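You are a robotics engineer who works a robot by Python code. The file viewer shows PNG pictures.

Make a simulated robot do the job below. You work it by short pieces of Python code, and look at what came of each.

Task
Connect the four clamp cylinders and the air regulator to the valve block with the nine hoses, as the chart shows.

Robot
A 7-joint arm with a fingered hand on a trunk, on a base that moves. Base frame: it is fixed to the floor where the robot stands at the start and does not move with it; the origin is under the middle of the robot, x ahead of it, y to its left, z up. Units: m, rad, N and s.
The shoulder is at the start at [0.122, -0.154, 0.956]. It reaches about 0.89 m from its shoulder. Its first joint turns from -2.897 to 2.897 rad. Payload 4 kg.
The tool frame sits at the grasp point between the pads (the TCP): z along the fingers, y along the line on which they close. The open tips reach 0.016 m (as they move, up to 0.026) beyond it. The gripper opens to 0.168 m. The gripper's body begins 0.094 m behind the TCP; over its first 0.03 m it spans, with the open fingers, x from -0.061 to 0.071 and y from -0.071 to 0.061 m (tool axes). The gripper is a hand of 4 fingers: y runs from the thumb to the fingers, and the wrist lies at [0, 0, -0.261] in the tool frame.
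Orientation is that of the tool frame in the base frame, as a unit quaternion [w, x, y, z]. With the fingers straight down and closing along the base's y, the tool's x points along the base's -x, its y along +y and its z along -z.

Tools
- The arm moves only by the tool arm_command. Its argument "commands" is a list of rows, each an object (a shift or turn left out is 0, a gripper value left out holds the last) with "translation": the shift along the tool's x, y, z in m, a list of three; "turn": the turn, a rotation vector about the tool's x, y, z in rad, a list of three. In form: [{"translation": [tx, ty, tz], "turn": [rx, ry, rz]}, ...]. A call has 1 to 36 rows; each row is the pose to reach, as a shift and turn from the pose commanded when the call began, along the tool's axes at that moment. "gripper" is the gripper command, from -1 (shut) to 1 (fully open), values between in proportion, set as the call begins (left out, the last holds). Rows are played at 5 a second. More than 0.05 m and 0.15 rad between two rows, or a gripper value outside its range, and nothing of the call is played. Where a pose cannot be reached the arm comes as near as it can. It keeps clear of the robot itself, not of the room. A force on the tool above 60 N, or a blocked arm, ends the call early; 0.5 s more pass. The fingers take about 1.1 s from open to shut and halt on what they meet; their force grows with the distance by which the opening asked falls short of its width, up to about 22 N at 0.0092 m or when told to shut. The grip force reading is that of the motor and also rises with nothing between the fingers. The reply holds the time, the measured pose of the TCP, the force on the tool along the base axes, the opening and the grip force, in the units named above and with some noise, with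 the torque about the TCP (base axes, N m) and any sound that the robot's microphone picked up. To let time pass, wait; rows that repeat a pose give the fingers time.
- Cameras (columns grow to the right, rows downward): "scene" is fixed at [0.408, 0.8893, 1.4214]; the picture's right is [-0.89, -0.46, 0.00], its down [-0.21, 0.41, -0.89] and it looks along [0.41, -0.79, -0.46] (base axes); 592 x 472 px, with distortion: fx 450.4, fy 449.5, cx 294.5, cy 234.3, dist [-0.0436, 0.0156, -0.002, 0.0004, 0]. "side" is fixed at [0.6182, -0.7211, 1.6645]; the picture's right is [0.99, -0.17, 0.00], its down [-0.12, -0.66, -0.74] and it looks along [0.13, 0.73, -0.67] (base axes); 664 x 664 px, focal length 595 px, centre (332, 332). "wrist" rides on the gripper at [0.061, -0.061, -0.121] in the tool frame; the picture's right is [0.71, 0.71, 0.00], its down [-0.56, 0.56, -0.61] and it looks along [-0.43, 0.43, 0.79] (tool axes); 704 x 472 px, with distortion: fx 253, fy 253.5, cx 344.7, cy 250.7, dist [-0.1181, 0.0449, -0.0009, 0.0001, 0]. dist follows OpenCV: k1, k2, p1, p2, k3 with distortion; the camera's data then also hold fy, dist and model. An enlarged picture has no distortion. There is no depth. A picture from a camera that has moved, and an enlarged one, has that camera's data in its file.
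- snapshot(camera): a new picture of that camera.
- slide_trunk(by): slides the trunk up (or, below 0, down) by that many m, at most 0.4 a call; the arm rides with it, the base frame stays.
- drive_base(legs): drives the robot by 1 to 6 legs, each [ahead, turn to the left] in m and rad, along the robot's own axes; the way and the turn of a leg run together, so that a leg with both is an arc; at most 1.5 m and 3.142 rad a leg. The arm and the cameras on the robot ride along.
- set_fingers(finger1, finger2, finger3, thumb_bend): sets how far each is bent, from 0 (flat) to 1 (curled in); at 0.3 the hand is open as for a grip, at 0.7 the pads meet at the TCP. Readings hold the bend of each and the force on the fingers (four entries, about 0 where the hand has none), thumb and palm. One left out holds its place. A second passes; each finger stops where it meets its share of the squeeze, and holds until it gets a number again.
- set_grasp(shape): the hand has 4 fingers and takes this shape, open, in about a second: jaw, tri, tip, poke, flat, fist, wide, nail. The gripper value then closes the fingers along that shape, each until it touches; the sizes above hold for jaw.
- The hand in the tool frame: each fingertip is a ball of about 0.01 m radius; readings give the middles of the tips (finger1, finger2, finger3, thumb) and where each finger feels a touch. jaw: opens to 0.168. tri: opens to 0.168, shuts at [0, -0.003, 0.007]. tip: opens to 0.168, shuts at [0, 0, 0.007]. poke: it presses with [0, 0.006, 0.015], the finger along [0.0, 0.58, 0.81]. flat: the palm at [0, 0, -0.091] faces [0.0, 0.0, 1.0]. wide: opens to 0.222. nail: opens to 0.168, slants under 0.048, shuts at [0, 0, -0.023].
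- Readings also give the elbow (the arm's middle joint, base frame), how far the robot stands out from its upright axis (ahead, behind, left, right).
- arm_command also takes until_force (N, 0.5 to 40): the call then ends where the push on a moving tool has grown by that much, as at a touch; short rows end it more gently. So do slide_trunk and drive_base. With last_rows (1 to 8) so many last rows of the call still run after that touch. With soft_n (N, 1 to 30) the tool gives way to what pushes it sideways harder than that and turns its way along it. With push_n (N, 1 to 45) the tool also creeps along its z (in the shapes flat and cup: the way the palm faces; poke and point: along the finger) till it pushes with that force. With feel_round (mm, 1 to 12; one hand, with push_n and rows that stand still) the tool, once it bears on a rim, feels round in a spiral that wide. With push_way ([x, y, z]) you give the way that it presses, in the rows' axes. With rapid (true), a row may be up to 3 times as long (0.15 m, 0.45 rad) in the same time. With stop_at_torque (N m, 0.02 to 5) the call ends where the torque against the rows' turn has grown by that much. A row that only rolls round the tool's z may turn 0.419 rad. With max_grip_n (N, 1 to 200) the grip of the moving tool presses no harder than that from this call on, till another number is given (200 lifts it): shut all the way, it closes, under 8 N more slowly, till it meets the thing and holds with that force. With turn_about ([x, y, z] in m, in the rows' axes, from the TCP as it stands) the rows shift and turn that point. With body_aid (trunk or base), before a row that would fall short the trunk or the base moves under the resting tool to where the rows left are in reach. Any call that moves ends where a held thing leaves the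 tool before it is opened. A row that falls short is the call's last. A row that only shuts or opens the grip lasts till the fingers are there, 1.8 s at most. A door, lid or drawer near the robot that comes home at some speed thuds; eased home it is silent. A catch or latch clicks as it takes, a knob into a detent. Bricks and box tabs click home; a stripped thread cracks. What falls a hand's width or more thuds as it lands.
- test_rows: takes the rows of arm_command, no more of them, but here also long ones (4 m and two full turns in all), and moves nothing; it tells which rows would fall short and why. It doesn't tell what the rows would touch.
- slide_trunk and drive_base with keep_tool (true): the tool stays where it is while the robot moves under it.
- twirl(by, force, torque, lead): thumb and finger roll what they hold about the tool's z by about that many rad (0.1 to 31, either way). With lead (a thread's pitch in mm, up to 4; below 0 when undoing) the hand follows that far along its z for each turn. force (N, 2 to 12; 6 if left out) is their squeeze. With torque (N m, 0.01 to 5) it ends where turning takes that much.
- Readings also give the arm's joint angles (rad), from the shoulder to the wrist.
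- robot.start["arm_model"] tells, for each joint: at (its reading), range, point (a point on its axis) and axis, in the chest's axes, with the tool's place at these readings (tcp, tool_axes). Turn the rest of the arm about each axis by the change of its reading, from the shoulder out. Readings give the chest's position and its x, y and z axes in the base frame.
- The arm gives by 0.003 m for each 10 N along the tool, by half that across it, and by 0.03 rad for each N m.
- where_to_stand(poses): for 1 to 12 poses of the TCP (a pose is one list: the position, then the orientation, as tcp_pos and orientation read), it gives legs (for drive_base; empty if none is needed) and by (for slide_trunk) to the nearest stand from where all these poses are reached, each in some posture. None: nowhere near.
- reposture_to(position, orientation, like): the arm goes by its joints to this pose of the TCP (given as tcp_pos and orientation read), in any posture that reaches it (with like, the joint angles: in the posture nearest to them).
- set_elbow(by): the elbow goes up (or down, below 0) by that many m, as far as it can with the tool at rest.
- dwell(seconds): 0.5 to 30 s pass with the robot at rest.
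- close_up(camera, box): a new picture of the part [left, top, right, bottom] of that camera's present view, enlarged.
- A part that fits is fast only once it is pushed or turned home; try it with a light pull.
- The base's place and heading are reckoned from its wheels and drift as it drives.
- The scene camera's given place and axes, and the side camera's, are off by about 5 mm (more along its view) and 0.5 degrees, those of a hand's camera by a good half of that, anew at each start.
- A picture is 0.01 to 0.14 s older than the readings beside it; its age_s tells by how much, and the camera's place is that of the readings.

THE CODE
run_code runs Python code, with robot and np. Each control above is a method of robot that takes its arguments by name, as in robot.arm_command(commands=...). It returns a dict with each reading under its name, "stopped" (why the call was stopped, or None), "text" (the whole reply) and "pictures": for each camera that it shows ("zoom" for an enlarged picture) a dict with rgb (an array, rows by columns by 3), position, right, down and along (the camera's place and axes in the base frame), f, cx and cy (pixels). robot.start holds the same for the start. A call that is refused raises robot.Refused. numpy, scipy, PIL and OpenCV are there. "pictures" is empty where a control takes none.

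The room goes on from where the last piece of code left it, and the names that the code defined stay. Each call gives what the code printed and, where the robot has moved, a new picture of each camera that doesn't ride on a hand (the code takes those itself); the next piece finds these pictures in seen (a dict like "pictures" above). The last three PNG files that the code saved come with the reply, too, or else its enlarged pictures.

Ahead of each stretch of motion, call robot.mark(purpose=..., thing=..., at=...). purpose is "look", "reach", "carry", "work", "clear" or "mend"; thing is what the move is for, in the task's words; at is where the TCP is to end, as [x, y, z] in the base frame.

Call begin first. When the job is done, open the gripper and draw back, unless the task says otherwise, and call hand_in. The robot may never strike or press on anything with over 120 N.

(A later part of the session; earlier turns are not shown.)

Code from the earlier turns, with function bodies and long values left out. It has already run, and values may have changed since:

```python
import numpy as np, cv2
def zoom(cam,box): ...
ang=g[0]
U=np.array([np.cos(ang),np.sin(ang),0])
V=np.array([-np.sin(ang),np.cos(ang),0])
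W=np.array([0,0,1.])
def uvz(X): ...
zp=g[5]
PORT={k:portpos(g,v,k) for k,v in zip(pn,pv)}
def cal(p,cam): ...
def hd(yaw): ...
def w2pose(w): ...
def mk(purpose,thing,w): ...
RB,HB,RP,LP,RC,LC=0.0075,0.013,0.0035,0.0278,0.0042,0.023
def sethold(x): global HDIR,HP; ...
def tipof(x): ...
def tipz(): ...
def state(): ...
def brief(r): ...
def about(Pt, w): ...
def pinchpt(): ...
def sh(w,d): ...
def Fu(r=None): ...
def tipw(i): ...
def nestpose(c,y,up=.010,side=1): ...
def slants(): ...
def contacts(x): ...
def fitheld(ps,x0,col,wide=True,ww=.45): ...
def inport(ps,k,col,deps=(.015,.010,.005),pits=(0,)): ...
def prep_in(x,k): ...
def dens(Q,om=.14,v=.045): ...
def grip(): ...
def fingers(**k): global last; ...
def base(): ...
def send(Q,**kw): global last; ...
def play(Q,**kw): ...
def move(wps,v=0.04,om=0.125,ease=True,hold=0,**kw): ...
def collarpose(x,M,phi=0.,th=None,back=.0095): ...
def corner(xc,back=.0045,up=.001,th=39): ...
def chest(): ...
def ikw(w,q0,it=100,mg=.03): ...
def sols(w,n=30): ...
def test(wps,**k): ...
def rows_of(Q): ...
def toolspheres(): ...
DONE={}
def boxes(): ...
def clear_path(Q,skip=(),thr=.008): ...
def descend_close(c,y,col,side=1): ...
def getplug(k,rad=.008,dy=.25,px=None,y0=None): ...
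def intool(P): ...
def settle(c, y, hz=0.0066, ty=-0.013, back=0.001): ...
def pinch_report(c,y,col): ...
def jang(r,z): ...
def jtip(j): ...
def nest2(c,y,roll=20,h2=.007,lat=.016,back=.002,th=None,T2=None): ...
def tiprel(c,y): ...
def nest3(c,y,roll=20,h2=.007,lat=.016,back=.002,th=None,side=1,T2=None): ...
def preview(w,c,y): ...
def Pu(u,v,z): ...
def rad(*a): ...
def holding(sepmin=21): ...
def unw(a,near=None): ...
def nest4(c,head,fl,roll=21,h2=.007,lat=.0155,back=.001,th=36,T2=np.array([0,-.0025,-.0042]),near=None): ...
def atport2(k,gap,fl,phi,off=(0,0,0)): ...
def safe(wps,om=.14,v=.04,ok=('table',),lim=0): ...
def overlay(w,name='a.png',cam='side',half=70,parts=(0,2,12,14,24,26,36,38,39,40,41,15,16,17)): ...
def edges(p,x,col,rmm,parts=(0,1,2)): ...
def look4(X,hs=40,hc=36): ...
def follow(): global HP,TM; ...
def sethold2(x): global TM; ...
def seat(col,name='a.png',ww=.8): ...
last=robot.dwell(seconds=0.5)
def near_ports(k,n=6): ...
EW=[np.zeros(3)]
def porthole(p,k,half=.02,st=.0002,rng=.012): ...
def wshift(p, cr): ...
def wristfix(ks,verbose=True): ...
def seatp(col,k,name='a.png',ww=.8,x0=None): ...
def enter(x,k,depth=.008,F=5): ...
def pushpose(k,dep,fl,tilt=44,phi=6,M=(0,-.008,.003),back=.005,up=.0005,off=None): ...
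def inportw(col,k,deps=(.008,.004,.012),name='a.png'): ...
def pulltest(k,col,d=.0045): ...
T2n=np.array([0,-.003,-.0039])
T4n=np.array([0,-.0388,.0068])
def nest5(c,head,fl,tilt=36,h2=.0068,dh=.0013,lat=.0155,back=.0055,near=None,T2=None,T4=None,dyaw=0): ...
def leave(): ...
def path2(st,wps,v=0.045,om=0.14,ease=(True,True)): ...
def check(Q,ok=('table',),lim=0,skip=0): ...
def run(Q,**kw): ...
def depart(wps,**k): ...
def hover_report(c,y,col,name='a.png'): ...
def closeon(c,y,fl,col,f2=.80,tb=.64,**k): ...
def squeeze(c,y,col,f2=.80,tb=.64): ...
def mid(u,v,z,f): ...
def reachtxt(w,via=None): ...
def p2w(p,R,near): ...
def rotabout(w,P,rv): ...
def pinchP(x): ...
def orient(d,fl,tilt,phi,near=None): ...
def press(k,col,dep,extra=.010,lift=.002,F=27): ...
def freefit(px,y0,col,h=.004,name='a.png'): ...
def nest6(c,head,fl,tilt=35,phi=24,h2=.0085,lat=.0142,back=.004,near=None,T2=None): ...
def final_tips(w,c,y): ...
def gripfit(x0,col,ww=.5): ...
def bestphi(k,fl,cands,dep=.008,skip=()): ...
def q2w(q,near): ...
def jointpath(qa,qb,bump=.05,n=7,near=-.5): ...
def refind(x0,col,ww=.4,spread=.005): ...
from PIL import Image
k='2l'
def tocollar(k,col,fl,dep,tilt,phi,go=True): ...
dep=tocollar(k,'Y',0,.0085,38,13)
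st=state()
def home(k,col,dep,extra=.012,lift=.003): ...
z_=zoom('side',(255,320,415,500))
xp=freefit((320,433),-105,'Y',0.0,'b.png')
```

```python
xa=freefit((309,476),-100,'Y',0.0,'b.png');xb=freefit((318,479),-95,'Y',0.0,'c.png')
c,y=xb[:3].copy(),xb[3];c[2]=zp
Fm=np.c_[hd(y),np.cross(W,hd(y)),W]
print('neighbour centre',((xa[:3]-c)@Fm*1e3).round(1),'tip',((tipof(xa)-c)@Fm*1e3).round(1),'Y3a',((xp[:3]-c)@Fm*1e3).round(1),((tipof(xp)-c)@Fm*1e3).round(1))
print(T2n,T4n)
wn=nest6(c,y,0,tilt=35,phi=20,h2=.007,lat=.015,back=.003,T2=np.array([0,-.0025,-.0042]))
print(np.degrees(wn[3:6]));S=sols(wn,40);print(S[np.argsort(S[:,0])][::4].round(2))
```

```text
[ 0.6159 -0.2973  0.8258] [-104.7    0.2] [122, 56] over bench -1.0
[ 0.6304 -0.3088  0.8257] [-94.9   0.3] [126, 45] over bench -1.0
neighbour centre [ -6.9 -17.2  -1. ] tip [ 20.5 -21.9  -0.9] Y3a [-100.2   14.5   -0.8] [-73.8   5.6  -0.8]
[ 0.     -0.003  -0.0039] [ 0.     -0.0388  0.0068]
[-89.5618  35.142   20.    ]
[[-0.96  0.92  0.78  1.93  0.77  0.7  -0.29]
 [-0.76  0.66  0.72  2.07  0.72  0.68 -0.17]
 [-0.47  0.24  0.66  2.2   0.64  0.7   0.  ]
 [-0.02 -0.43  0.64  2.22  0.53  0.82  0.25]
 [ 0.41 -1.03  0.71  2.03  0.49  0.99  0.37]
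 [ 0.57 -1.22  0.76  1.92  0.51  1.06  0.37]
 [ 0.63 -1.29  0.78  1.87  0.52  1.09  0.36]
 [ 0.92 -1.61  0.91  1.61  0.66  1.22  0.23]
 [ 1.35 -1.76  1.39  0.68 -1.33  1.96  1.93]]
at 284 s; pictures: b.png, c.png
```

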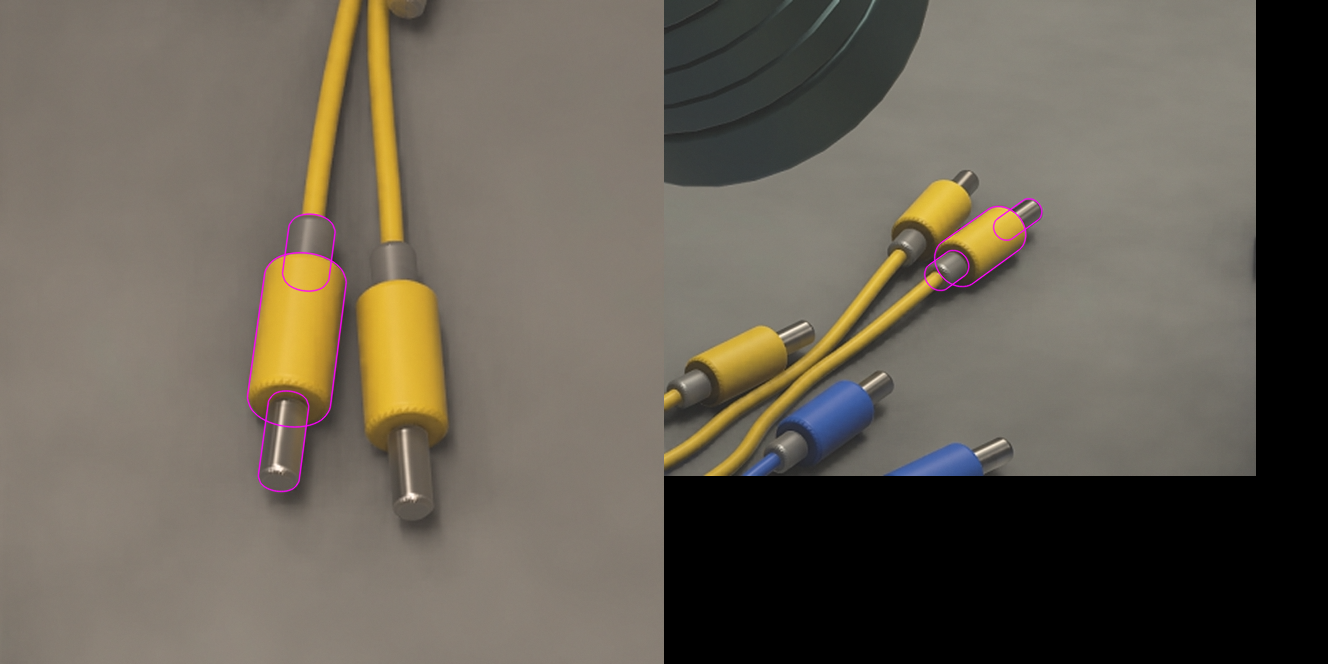

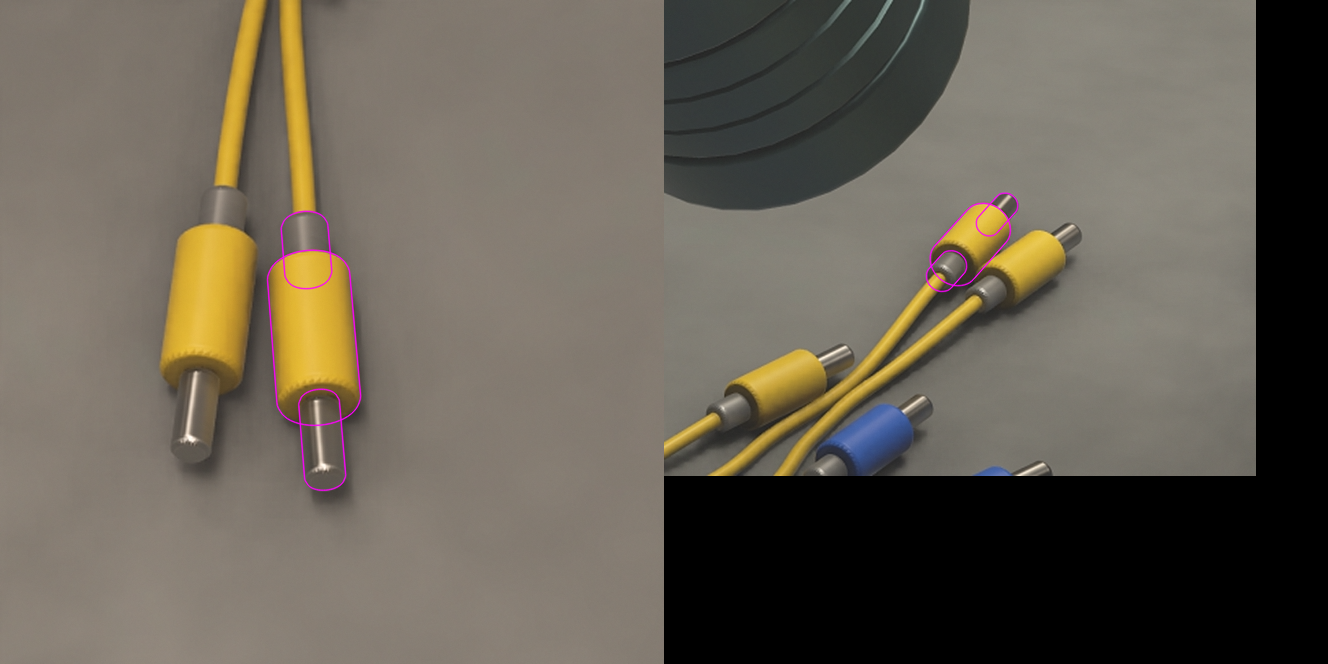

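```python
T2p=np.array([0,-.0046,-.0053]);T4p=np.array([0,-.0345,.0077])
def nestp(c,y,fl,tilt=33,phi=23,h2=.007,lat=.0145,back=.003,near=None): return nest6(c,y,fl,tilt,phi,h2,lat,back,near,T2p)
def release(k):
    mk('clear',f'hose plug in port {k}',state());fingers(finger2=.745,thumb_bend=.56)
d=hd(y);l=np.cross(W,d)
wn=nestp(c,y,0)
wh=sh(wn,d*.031+l*.007+W*.028)
release(k)
st=state();we=wh
Q=depart([mid(.76,-.08,.95,.35),mid(.65,-.30,.92,.9),wh])
if check(Q,skip=2):
    mk('reach','yellow hose plug for valve 1 lower port',wh);run(Q)
    fingers(finger2=.82,thumb_bend=.585)
    ps,x=hover_report(c,y,'Y');preview(wn,c,y)
```

```text
ff [0.0, 0.1, 0.0, 0.0, 0.0, 0.1] bend [0.87, 0.73, 1.0, 0.56] slant [44, 29] sep 41.9 chord None tips [[2.9, 2.4], [-38.8, 6.9]] touch-tip [None, None]
19 every row is in reach {}
t 289.7 G uvz [ 0.6409 -0.3482  0.8527] yaw/tilt/roll [-88.8  32.7  22.9] F [0.5, -0.2, 0.8]  q [ 1.07 -1.69  0.92  1.48  0.87  1.31 -0.08]
  ff [0.0, 0.1, 0.0, 0.0, 0.0, 0.1] bend [0.88, 0.78, 1.0, 0.58] slant [56, 31] sep 33.0 chord None tips [[-4.9, -6.7], [-35.0, 6.9]] touch-tip [None, None]
plug moved [-0.148  -0.0094 -0.9051] 0.2 [66, 39, 19] tips [[26.6, 21.4, 38.1], [30.7, -11.4, 37.4]]
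tips [[-4.0, 14.7, 8.1], [0.2, -18.1, 7.5]] knuckles [[-56.0, 27.0, 10.0], [-17.0, 73.0, 18.0], [7.0, 34.0, 53.0], [-31.0, -30.0, 58.0]] low 1.3 12
at 291 s; pictures: scene, side, a.png
```

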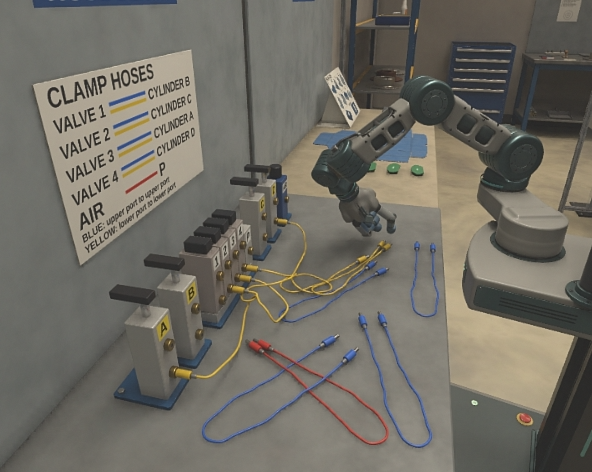

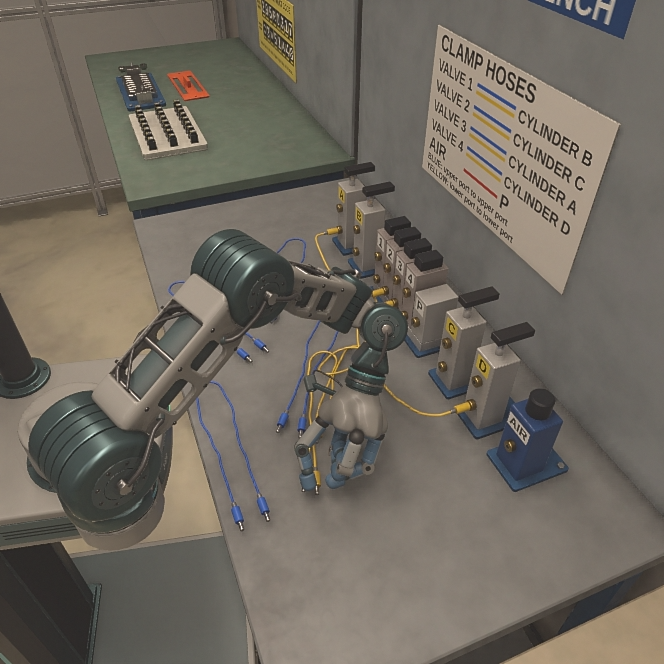

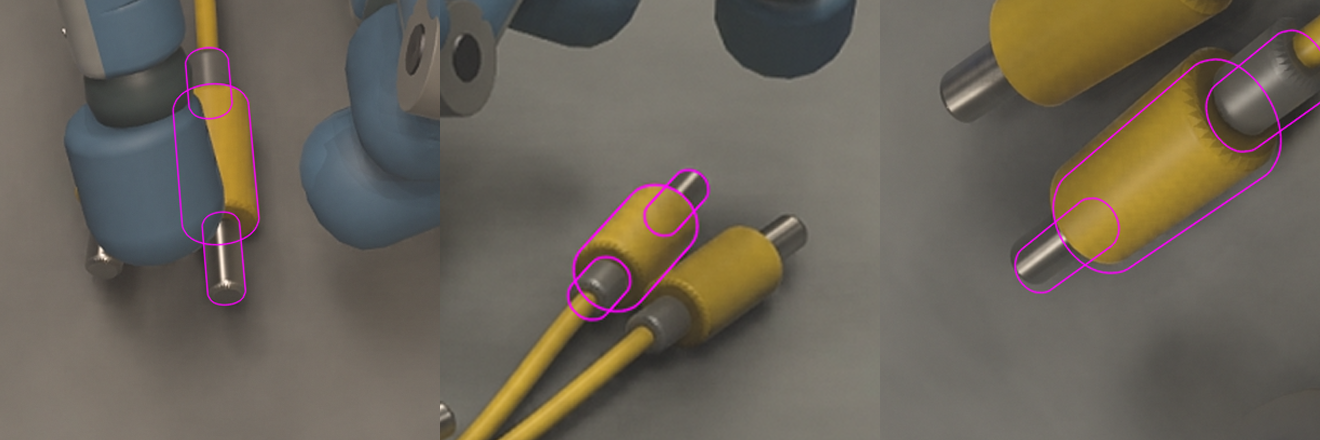

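```python
st=state();wn=nest6(c,y,0,33,23,.0075,.0145,.003,None,np.array(last['fingertips'][1]))
ws=[sh(wn,d*.025+l*.005+W*.012),sh(wn,d*.023+l*.005+W*.0005),sh(wn,d*.019-l*.002),sh(wn,d*.008-l*.002),wn]
Q=path2(st,ws,v=.008,om=.1,ease=(False,True))
if check(Q):
    mk('reach','yellow hose plug for valve 1 lower port',wn);run(Q,until_force=6);print(Fu(),tipz());grip()
    xp1=refind(np.r_[c,y,0],'Y');print(tiprel(xp1[:3],xp1[3]))
```

```text
9 every row is in reach {'table': (0.7, 5, 12)}
t 293.9 G uvz [ 0.6433 -0.3187  0.8208] yaw/tilt/roll [-88.6  33.5  23.1] F [-0.2, -0.8, -0.5]  q [ 1.06 -1.73  1.03  1.4   0.78  1.32  0.05]
[-0.4 -0.7 -0.5] [6.1 5.6]
  ff [0.0, 0.0, 0.0, 0.0, 0.1, 0.1] bend [0.88, 0.78, 1.0, 0.58] slant [56, 31] sep 33.0 chord None tips [[-4.9, -6.7], [-35.0, 6.9]] touch-tip [None, None]
[ 0.63   -0.3084  0.8256] [-95.4   0.1] [101, 36, 46]
[[-2.4, 15.6, 7.2], [1.9, -17.1, 6.7]]
at 294 s; pictures: scene, side, a.png
```

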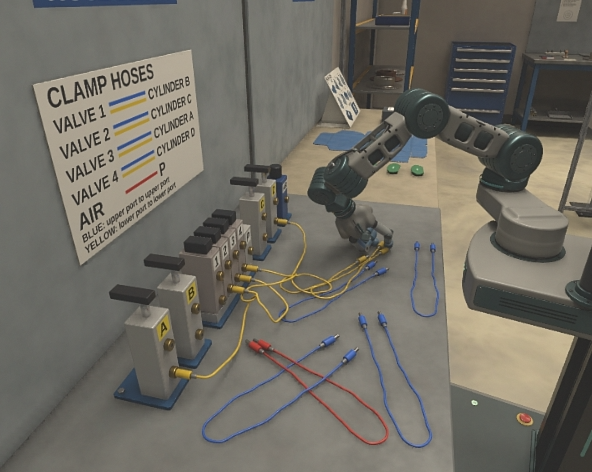

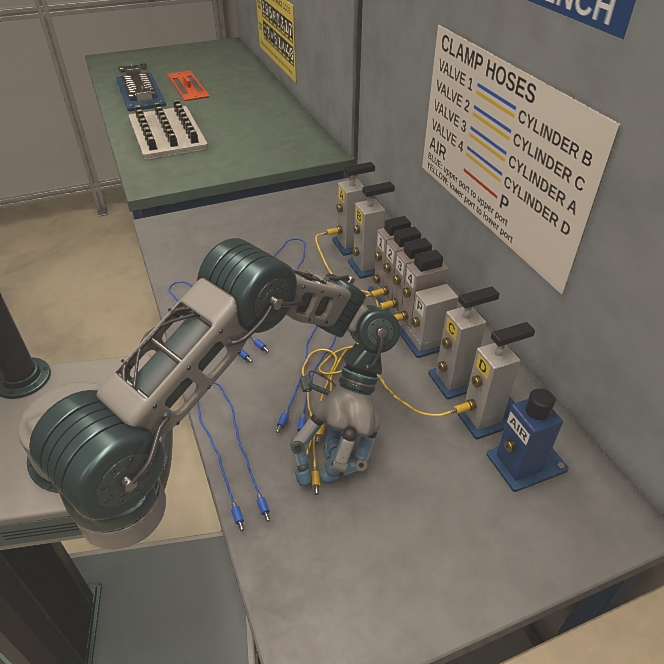

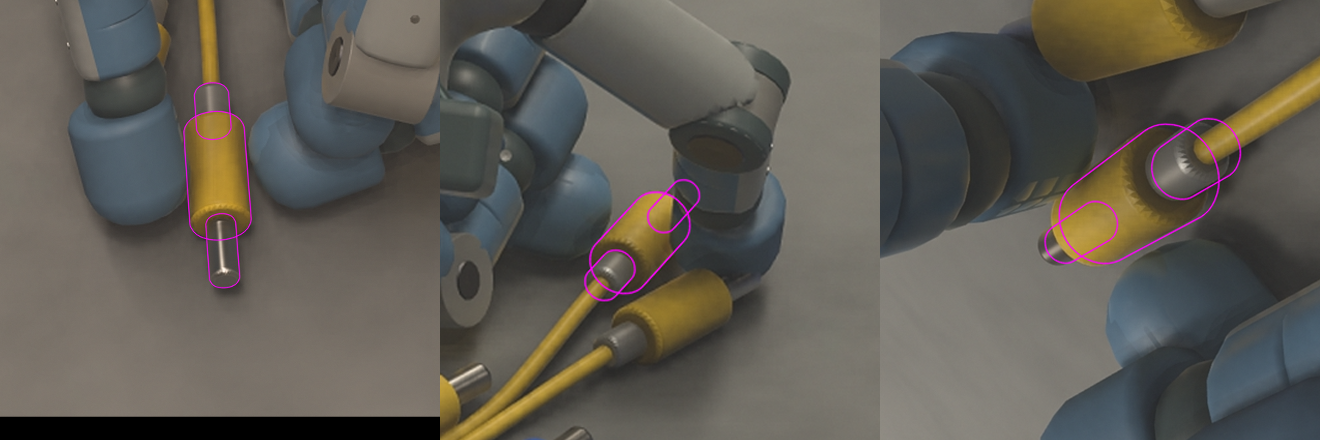

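```python
fingers(finger2=.82,thumb_bend=.637)
ps,x=gripfit(xp1,'Y')
```

```text
ff [0.0, 14.0, 0.0, 0.0, 19.6, 0.1] bend [0.88, 0.77, 1.0, 0.63] slant [55, 34] sep 25.8 chord 17.7 tips [[-3.3, -6.5], [-25.1, 7.3]] touch-tip [[3.1, -1.7, 10.1], [2.3, 4.1, 3.7]]
F [-1.9  1.   5.6] plug moved [ 3.6 -1.8 -0. ] [2.8 0.3] [51, 15, 15] tips [[-2.0, 11.4, 8.4], [2.1, -13.9, 5.3]] tipz [7.2 4.1] [{'ax': (0.6), 'rad': (5.9), 'ang': -5}, {'ax': (2.8), 'rad': (11.6), 'ang': -1}]
HP [ 0.0034 -0.0107  0.0051] HDIR [-0.835   0.1527  0.5286]
at 296 s; pictures: scene, side, a.png
```

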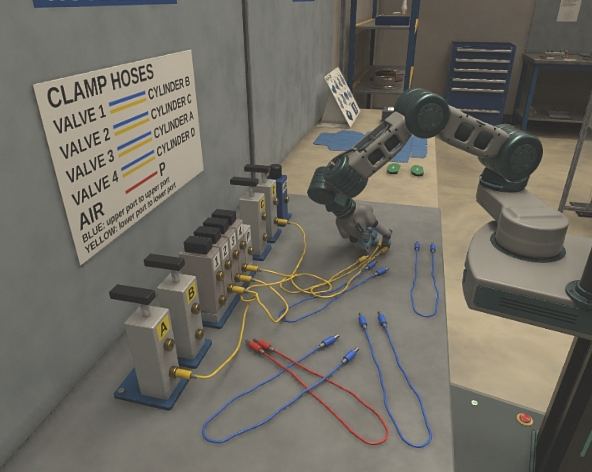

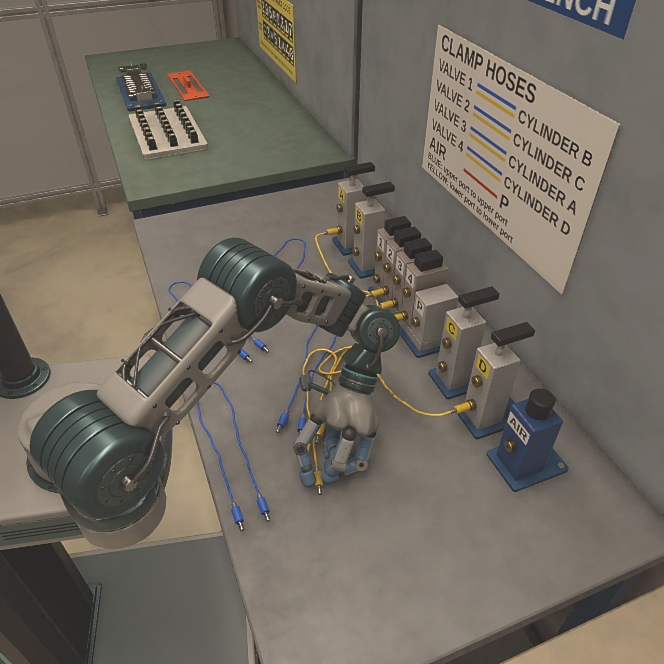

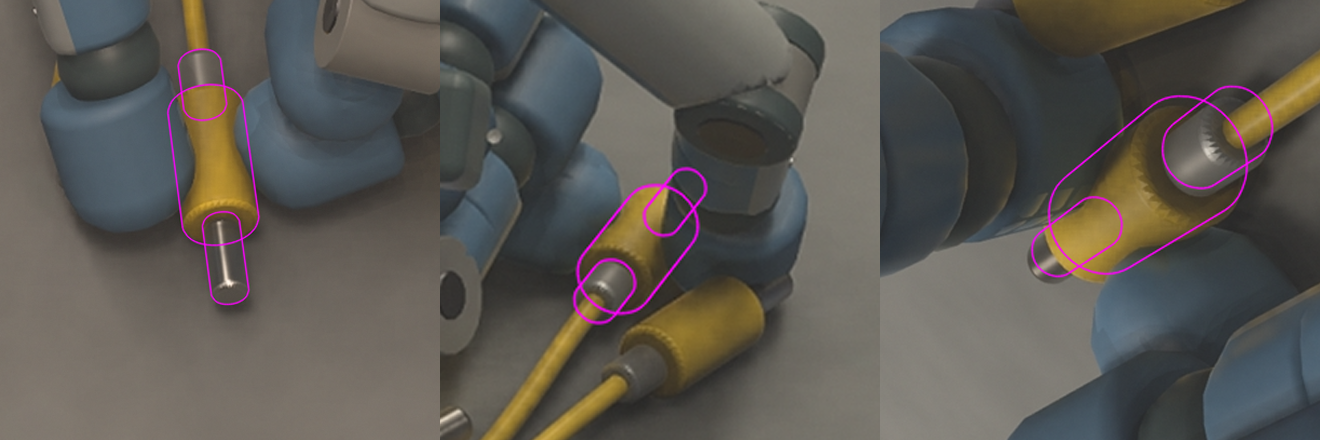

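```python
k='1l';PHI=bestphi(k,0,[9,13,17])
st=state();we=atport2(k,.012,0,PHI)
pre=[sh(st,W*.004),sh(st,W*.014)]
ws=[mid(.65,-.30,.875,.03),mid(.70,-.12,.895,.45),mid(.77,.06,.90,1.15),mid(.83,.115,.895,1.15),sh(we,-U*.02+W*.008),we]
for w in ws[:4]: w[4]=st[4]
ws[2][5]=ws[3][5]=we[5]
Q=pre+path2(pre[-1],ws,v=.035,om=.13)
if check(Q,skip=2):
    mk('carry','yellow hose plug to valve 1 lower port',we)
    run(Q);grip()
    if holding(): ps,x=seatp('Y',k)
```

```text
9 [ 8.1 33.2] {'port 1u': (-0.6, 26), 'plug 2l': (4.2, 37)}
13 [10.3 33.3] {'port 1u': (1.8, 26), 'plug 2l': (5.1, 37)}
17 [12.5 33.4] {'port 1u': (4.4, 26)}
25 every row is in reach {}
t 301.0 G uvz [0.8863 0.1012 0.8651] yaw/tilt/roll [12.6 33.1 17. ] F [-0.3, -0.6, 1.3]  q [-0.08 -1.22  1.08  1.11  0.92  0.72 -1.12]
  ff [0.0, 14.0, 0.0, 0.0, 13.7, 0.1] bend [0.88, 0.76, 1.0, 0.63] slant [54, 36] sep 26.3 chord 13.7 tips [[-0.2, -5.2], [-23.8, 6.4]] touch-tip [[3.2, -4.2, 9.1], [0.7, 6.2, 0.1]]
ports ['1l', '3u'] resid [0. 0.] hand error uvz [ 0.5  0.  -1.1] deg [ 0.06  0.01 -0.  ]
[35, 14, 60] depth/left/up [-11.4  -1.9  -3.3] yaw/pitch [-2.7  2.4]
at 301 s; pictures: scene, side, a.png
```

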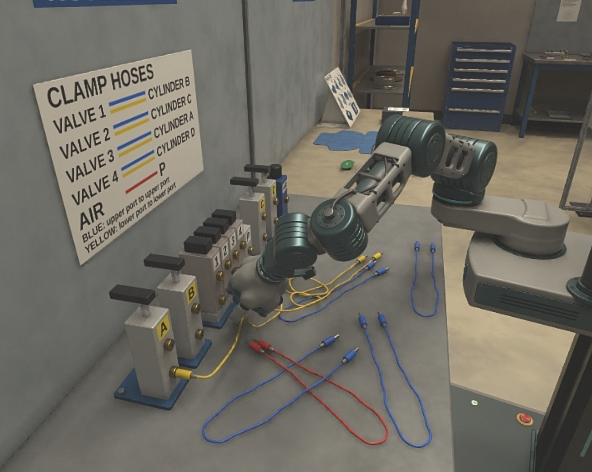

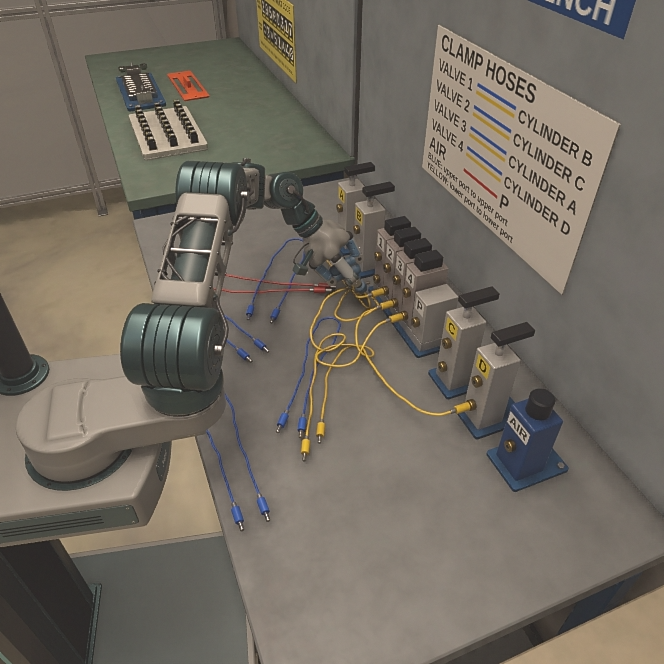

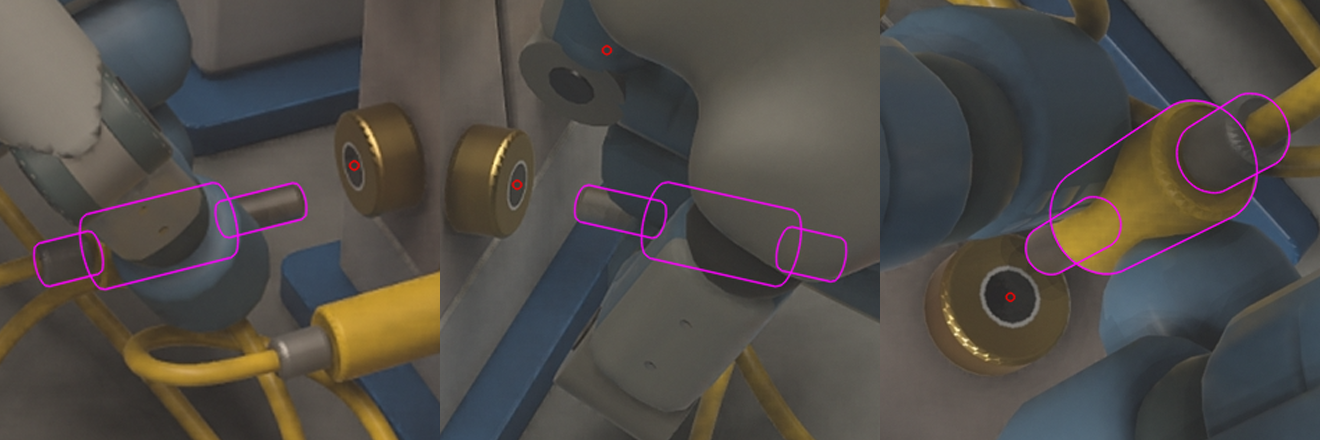

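```python
def enter2(x,k,fl,phi,col,depth=.008,F=7):
    sethold2(np.r_[x[:3]-EW[0],x[3:]])
    e=uvz(tipof(x)-PORT[k]);st=state()
    # half of the angle error is taken out, the rest is left to the port
    w0=atport2(k,0,fl,phi,off=-EW[0]);w0[3]=unw(w0[3],st[3])
    wm=st+(w0-st)*.6;p_,R_=w2pose(wm);wm[:3]+=PORT[k]-EW[0]-(p_+R_@(HP+HDIR*LP))
    g0=max(.004,min(-e[0],.007))
    Q=[sh(wm,-U*g0),sh(wm,-U*.003)]+[sh(wm,U*d_) for d_ in np.arange(-.0005,depth+.0029,.003).clip(None,depth+.0005)]
    print(clear_path([sh(Q[-1],EW[0]*.5)],thr=.003,skip=('port '+k,)))
    mk('work',f'hose plug into port {k}',Q[-1])
    send(Q,until_force=F);brief(last);grip();print(Fu())
    ps,x=inportw(col,k);return uvz(tipof(x)-PORT[k])[0],x
dep,x=enter2(x,k,0,PHI,'Y')
```

```text
{}
t 302.7 G uvz [0.9027 0.1024 0.8691] yaw/tilt/roll [14.  31.7 17.5] F [-5.2, -2.3, 0.7]  q [-0.13 -1.12  1.08  1.06  0.9   0.73 -1.2 ]
  ff [0.1, 14.0, 0.1, 0.0, 14.5, 0.1] bend [0.88, 0.76, 1.0, 0.63] slant [54, 36] sep 26.3 chord 13.8 tips [[-0.2, -5.2], [-23.8, 6.4]] touch-tip [[4.5, -3.7, 9.1], [2.4, 6.6, 0.6]]
[-5.6 -1.2  0.7]
ports ['3u'] resid [0.] hand error uvz [-0.   0.2 -0.9] deg [0.02 0.   0.  ]
[27, 3, 53] depth/left/up [ 5.5 -0.   0. ] yaw/pitch [-0.7  1.9]
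at 303 s; pictures: scene, side, a.png
```

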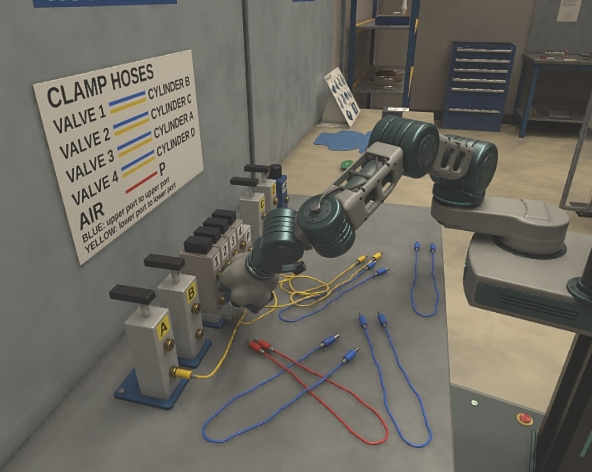

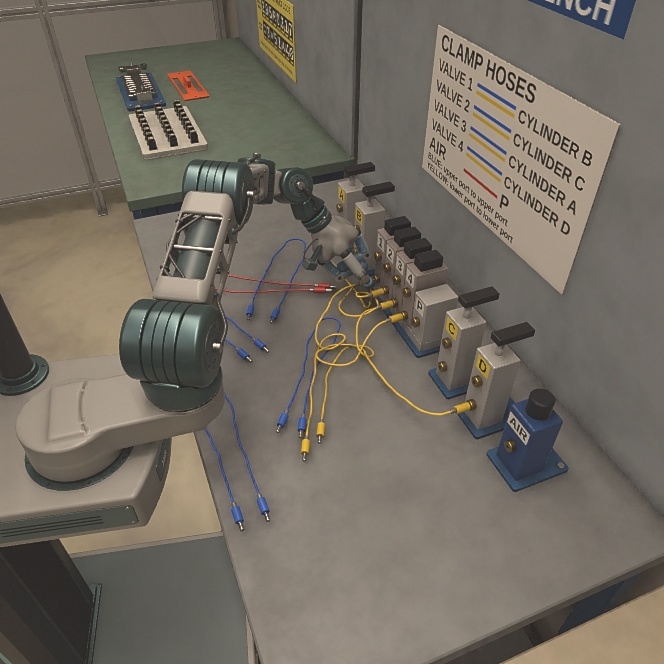

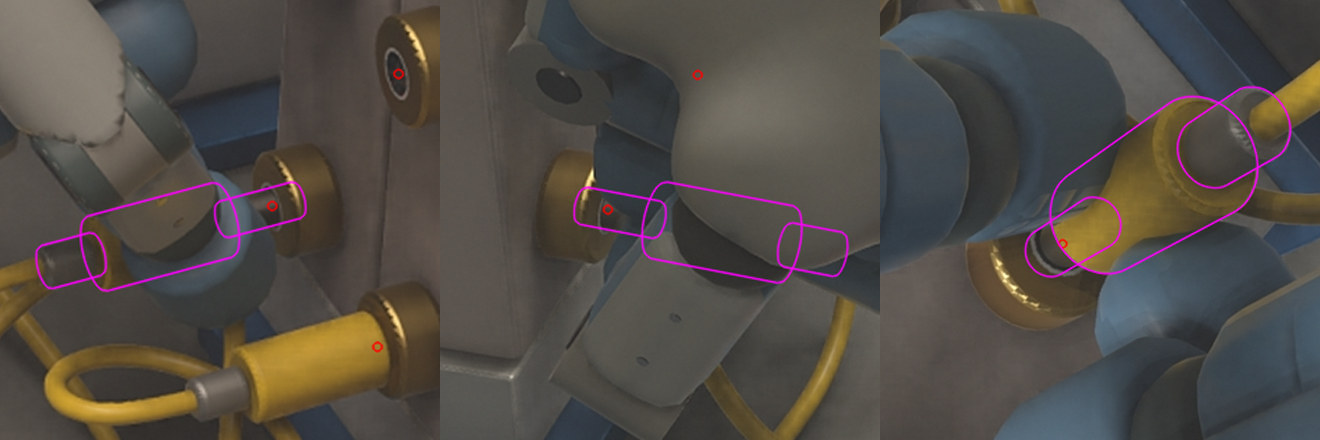

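```python
st=state();send([sh(st,U*.003),sh(st,U*.0045)],until_force=5);brief(last);print(Fu())
ps,x=inportw('Y',k);dep=uvz(tipof(x)-PORT[k])[0]
if dep>.0062: dep=tocollar(k,'Y',0,dep,37,16)
```

```text
t 303.5 G uvz [0.9055 0.1021 0.8698] yaw/tilt/roll [14.  31.6 17.7] F [-2.8, -1.0, 1.0]  q [-0.14 -1.11  1.09  1.06  0.9   0.73 -1.21]
[-2.9 -0.4  1. ]
ports ['3u'] resid [0.] hand error uvz [-0.1  0.  -0.9] deg [ 0.02  0.   -0.  ]
[27, 2, 46] depth/left/up [ 7.1 -0.6  0.4] yaw/pitch [-0.4  2.2]
end clearance {}
  ff [0.1, 1.0, 0.0, 0.0, 0.0, 0.0] bend [0.88, 0.74, 1.0, 0.6] slant [46, 34] sep 32.2 chord None tips [[1.8, 1.0], [-30.0, 5.8]] touch-tip [[1.4, -6.8, 3.0], None]
ports ['3u'] resid [0.] hand error uvz [ 0.4  0.9 -0.5] deg [-0.    0.01  0.01]
[20, 0, 84] depth/left/up [ 7.5  0.7 -0.4] yaw/pitch [3.6 2.3]
5 every row is in reach {'port 1u': (7.8, 0, 26), 'plug 2l': (4.8, 0, 37)}
t 306.1 G uvz [0.8836 0.1006 0.8682] yaw/tilt/roll [15.5 37.2 16.2] F [-0.2, -0.1, -0.1]  q [ 0.   -1.33  1.05  1.19  0.9   0.61 -1.07]
[-0.2 -0.1 -0.1]
  ff [0.0, 12.0, 0.0, 0.0, 14.3, 0.1] bend [0.88, 0.74, 1.0, 0.68] slant [46, 36] sep 21.4 chord 10.5 tips [[2.7, 1.0], [-17.6, 7.9]] touch-tip [[-0.8, -3.6, 6.0], [-3.6, 6.9, 2.2]]
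[-2.1 -1.   0.3]
ports ['3u'] resid [0.] hand error uvz [-0.   0.  -1.6] deg [ 0.03  0.01 -0.  ]
[23, 13, 15] depth/left/up [ 6.2  3.2 -2.9] yaw/pitch [ 7.8 -7. ]
[[-20.3, 13.3, -0.4], [-19.0, -8.1, -1.5]] [{'ax': (-14.6), 'rad': (11.9), 'ang': -28}, {'ax': (-13.7), 'rad': (4.2), 'ang': -89}]
at 307 s; pictures: scene, side, a.png
```

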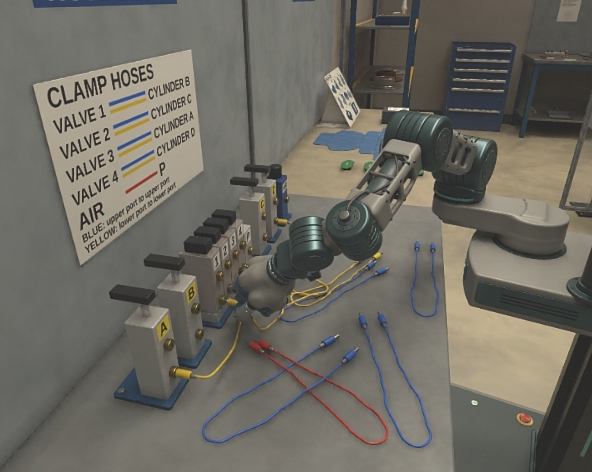

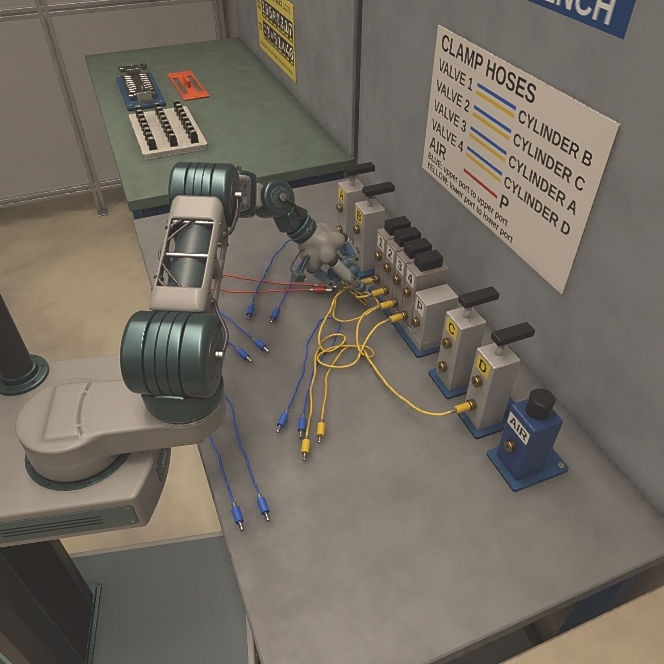

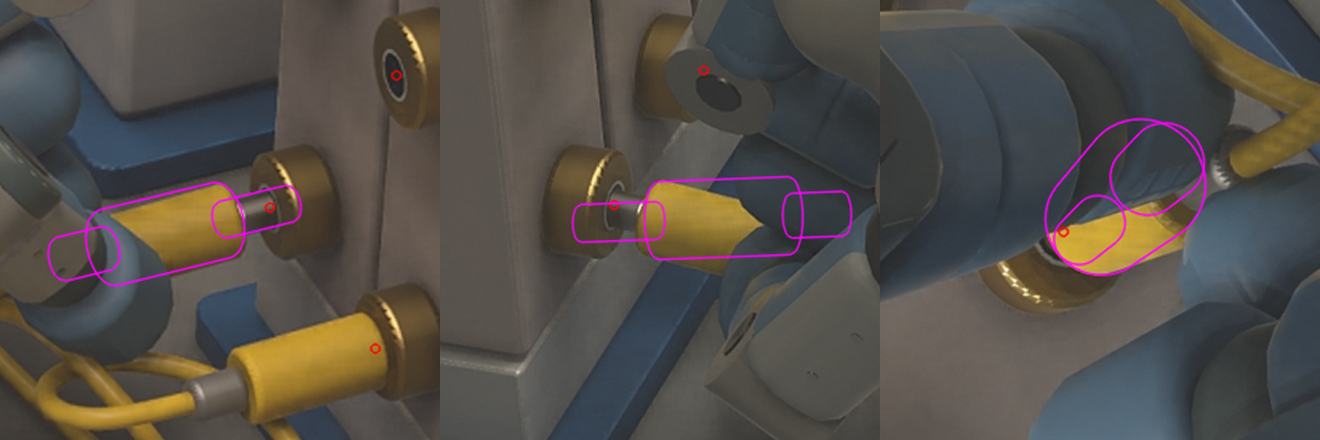

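```python
home(k,'Y',.007)
```

```text
t 309.3 G uvz [0.8922 0.1018 0.8713] yaw/tilt/roll [15.  37.1 16.7] F [-21.3, -9.8, 2.4]  q [-0.04 -1.27  1.06  1.16  0.9   0.62 -1.1 ]
  >> ['heard: snap']
  ff [0.0, 9.0, 0.1, 0.1, 25.1, 0.0] bend [0.88, 0.75, 1.0, 0.67] slant [49, 33] sep 23.1 chord 14.2 tips [[0.8, -0.7], [-19.9, 9.5]] touch-tip [[-2.7, -2.3, 10.2], [-4.5, 4.3, 1.3]]
[-22.9  -5.2   2.4]
ports ['3u'] resid [0.] hand error uvz [ 0.1  0.3 -1.1] deg [0.02 0.01 0.  ]
[13, 16, 29] depth/left/up [14.8 -0.   0.4] yaw/pitch [-0.2  0.3]
[[-19.1, 13.3, 4.5], [-16.3, -9.3, 0.9]]
pull [ 1.7 -2.1  1.6] [0.1, 10.0, 0.0, 0.0, 10.8, 0.0] None
ports ['3u'] resid [0.] hand error uvz [ 0.1  0.2 -0.4] deg [0.01 0.   0.  ]
[20, 20, 17] depth/left/up [14.6 -0.   0.4] yaw/pitch [-1.4  0.9]
DONE 1l 6
at 311 s; pictures: scene, side, a.png
```

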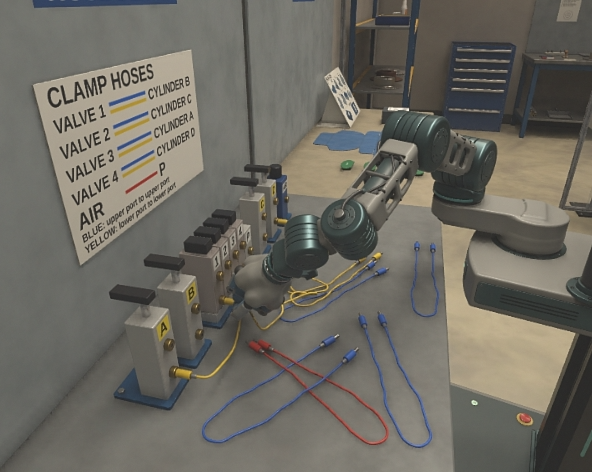

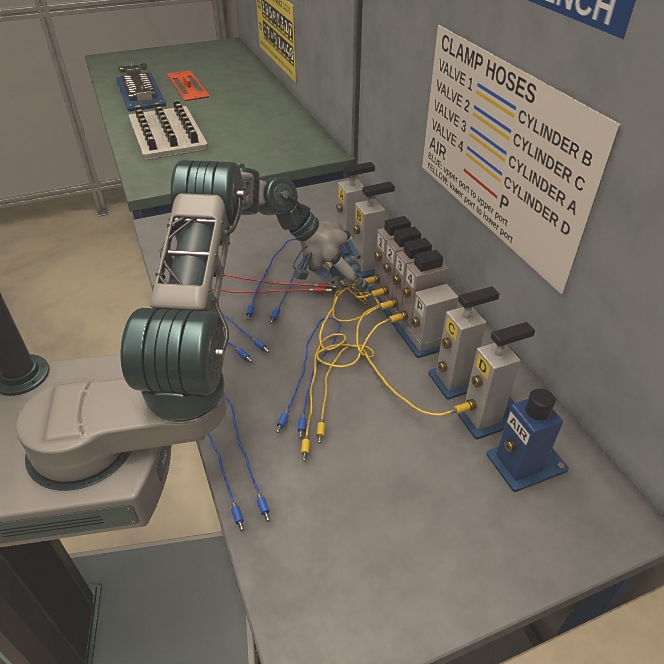

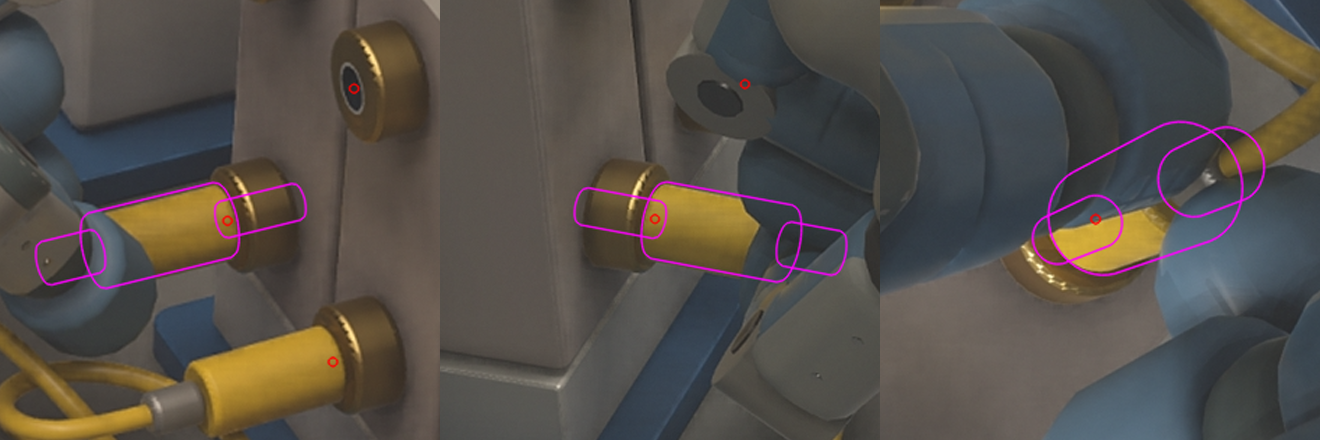

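```python
pS=cal(robot.snapshot(camera='side')['pictures']['side'],'side')
z_=zoom('side',(265,275,415,475));Image.fromarray(z_['rgb']).resize((975,1300),Image.LANCZOS).save('/tmp/s.png')
xa=freefit((306,446),-105,'Y',0.0,'b.png');xp=freefit((321,429),-105,'Y',0.0,'c.png')
c,y=xp[:3].copy(),xp[3];c[2]=zp
Fm=np.c_[hd(y),np.cross(W,hd(y)),W]
print('neighbour centre',((xa[:3]-c)@Fm*1e3).round(1),'tip',((tipof(xa)-c)@Fm*1e3).round(1))
```

```text
[ 0.6366 -0.2413  0.8257] [-103.1    0.4] [115, 59] over bench -1.0
[ 0.6745 -0.2171  0.8261] [-104.1    0.6] [113, 31] over bench -0.7
neighbour centre [ 38.4 -23.4  -1. ] tip [ 66.2 -23.   -0.9]
at 311 s; pictures: s.png, b.png, c.png
```

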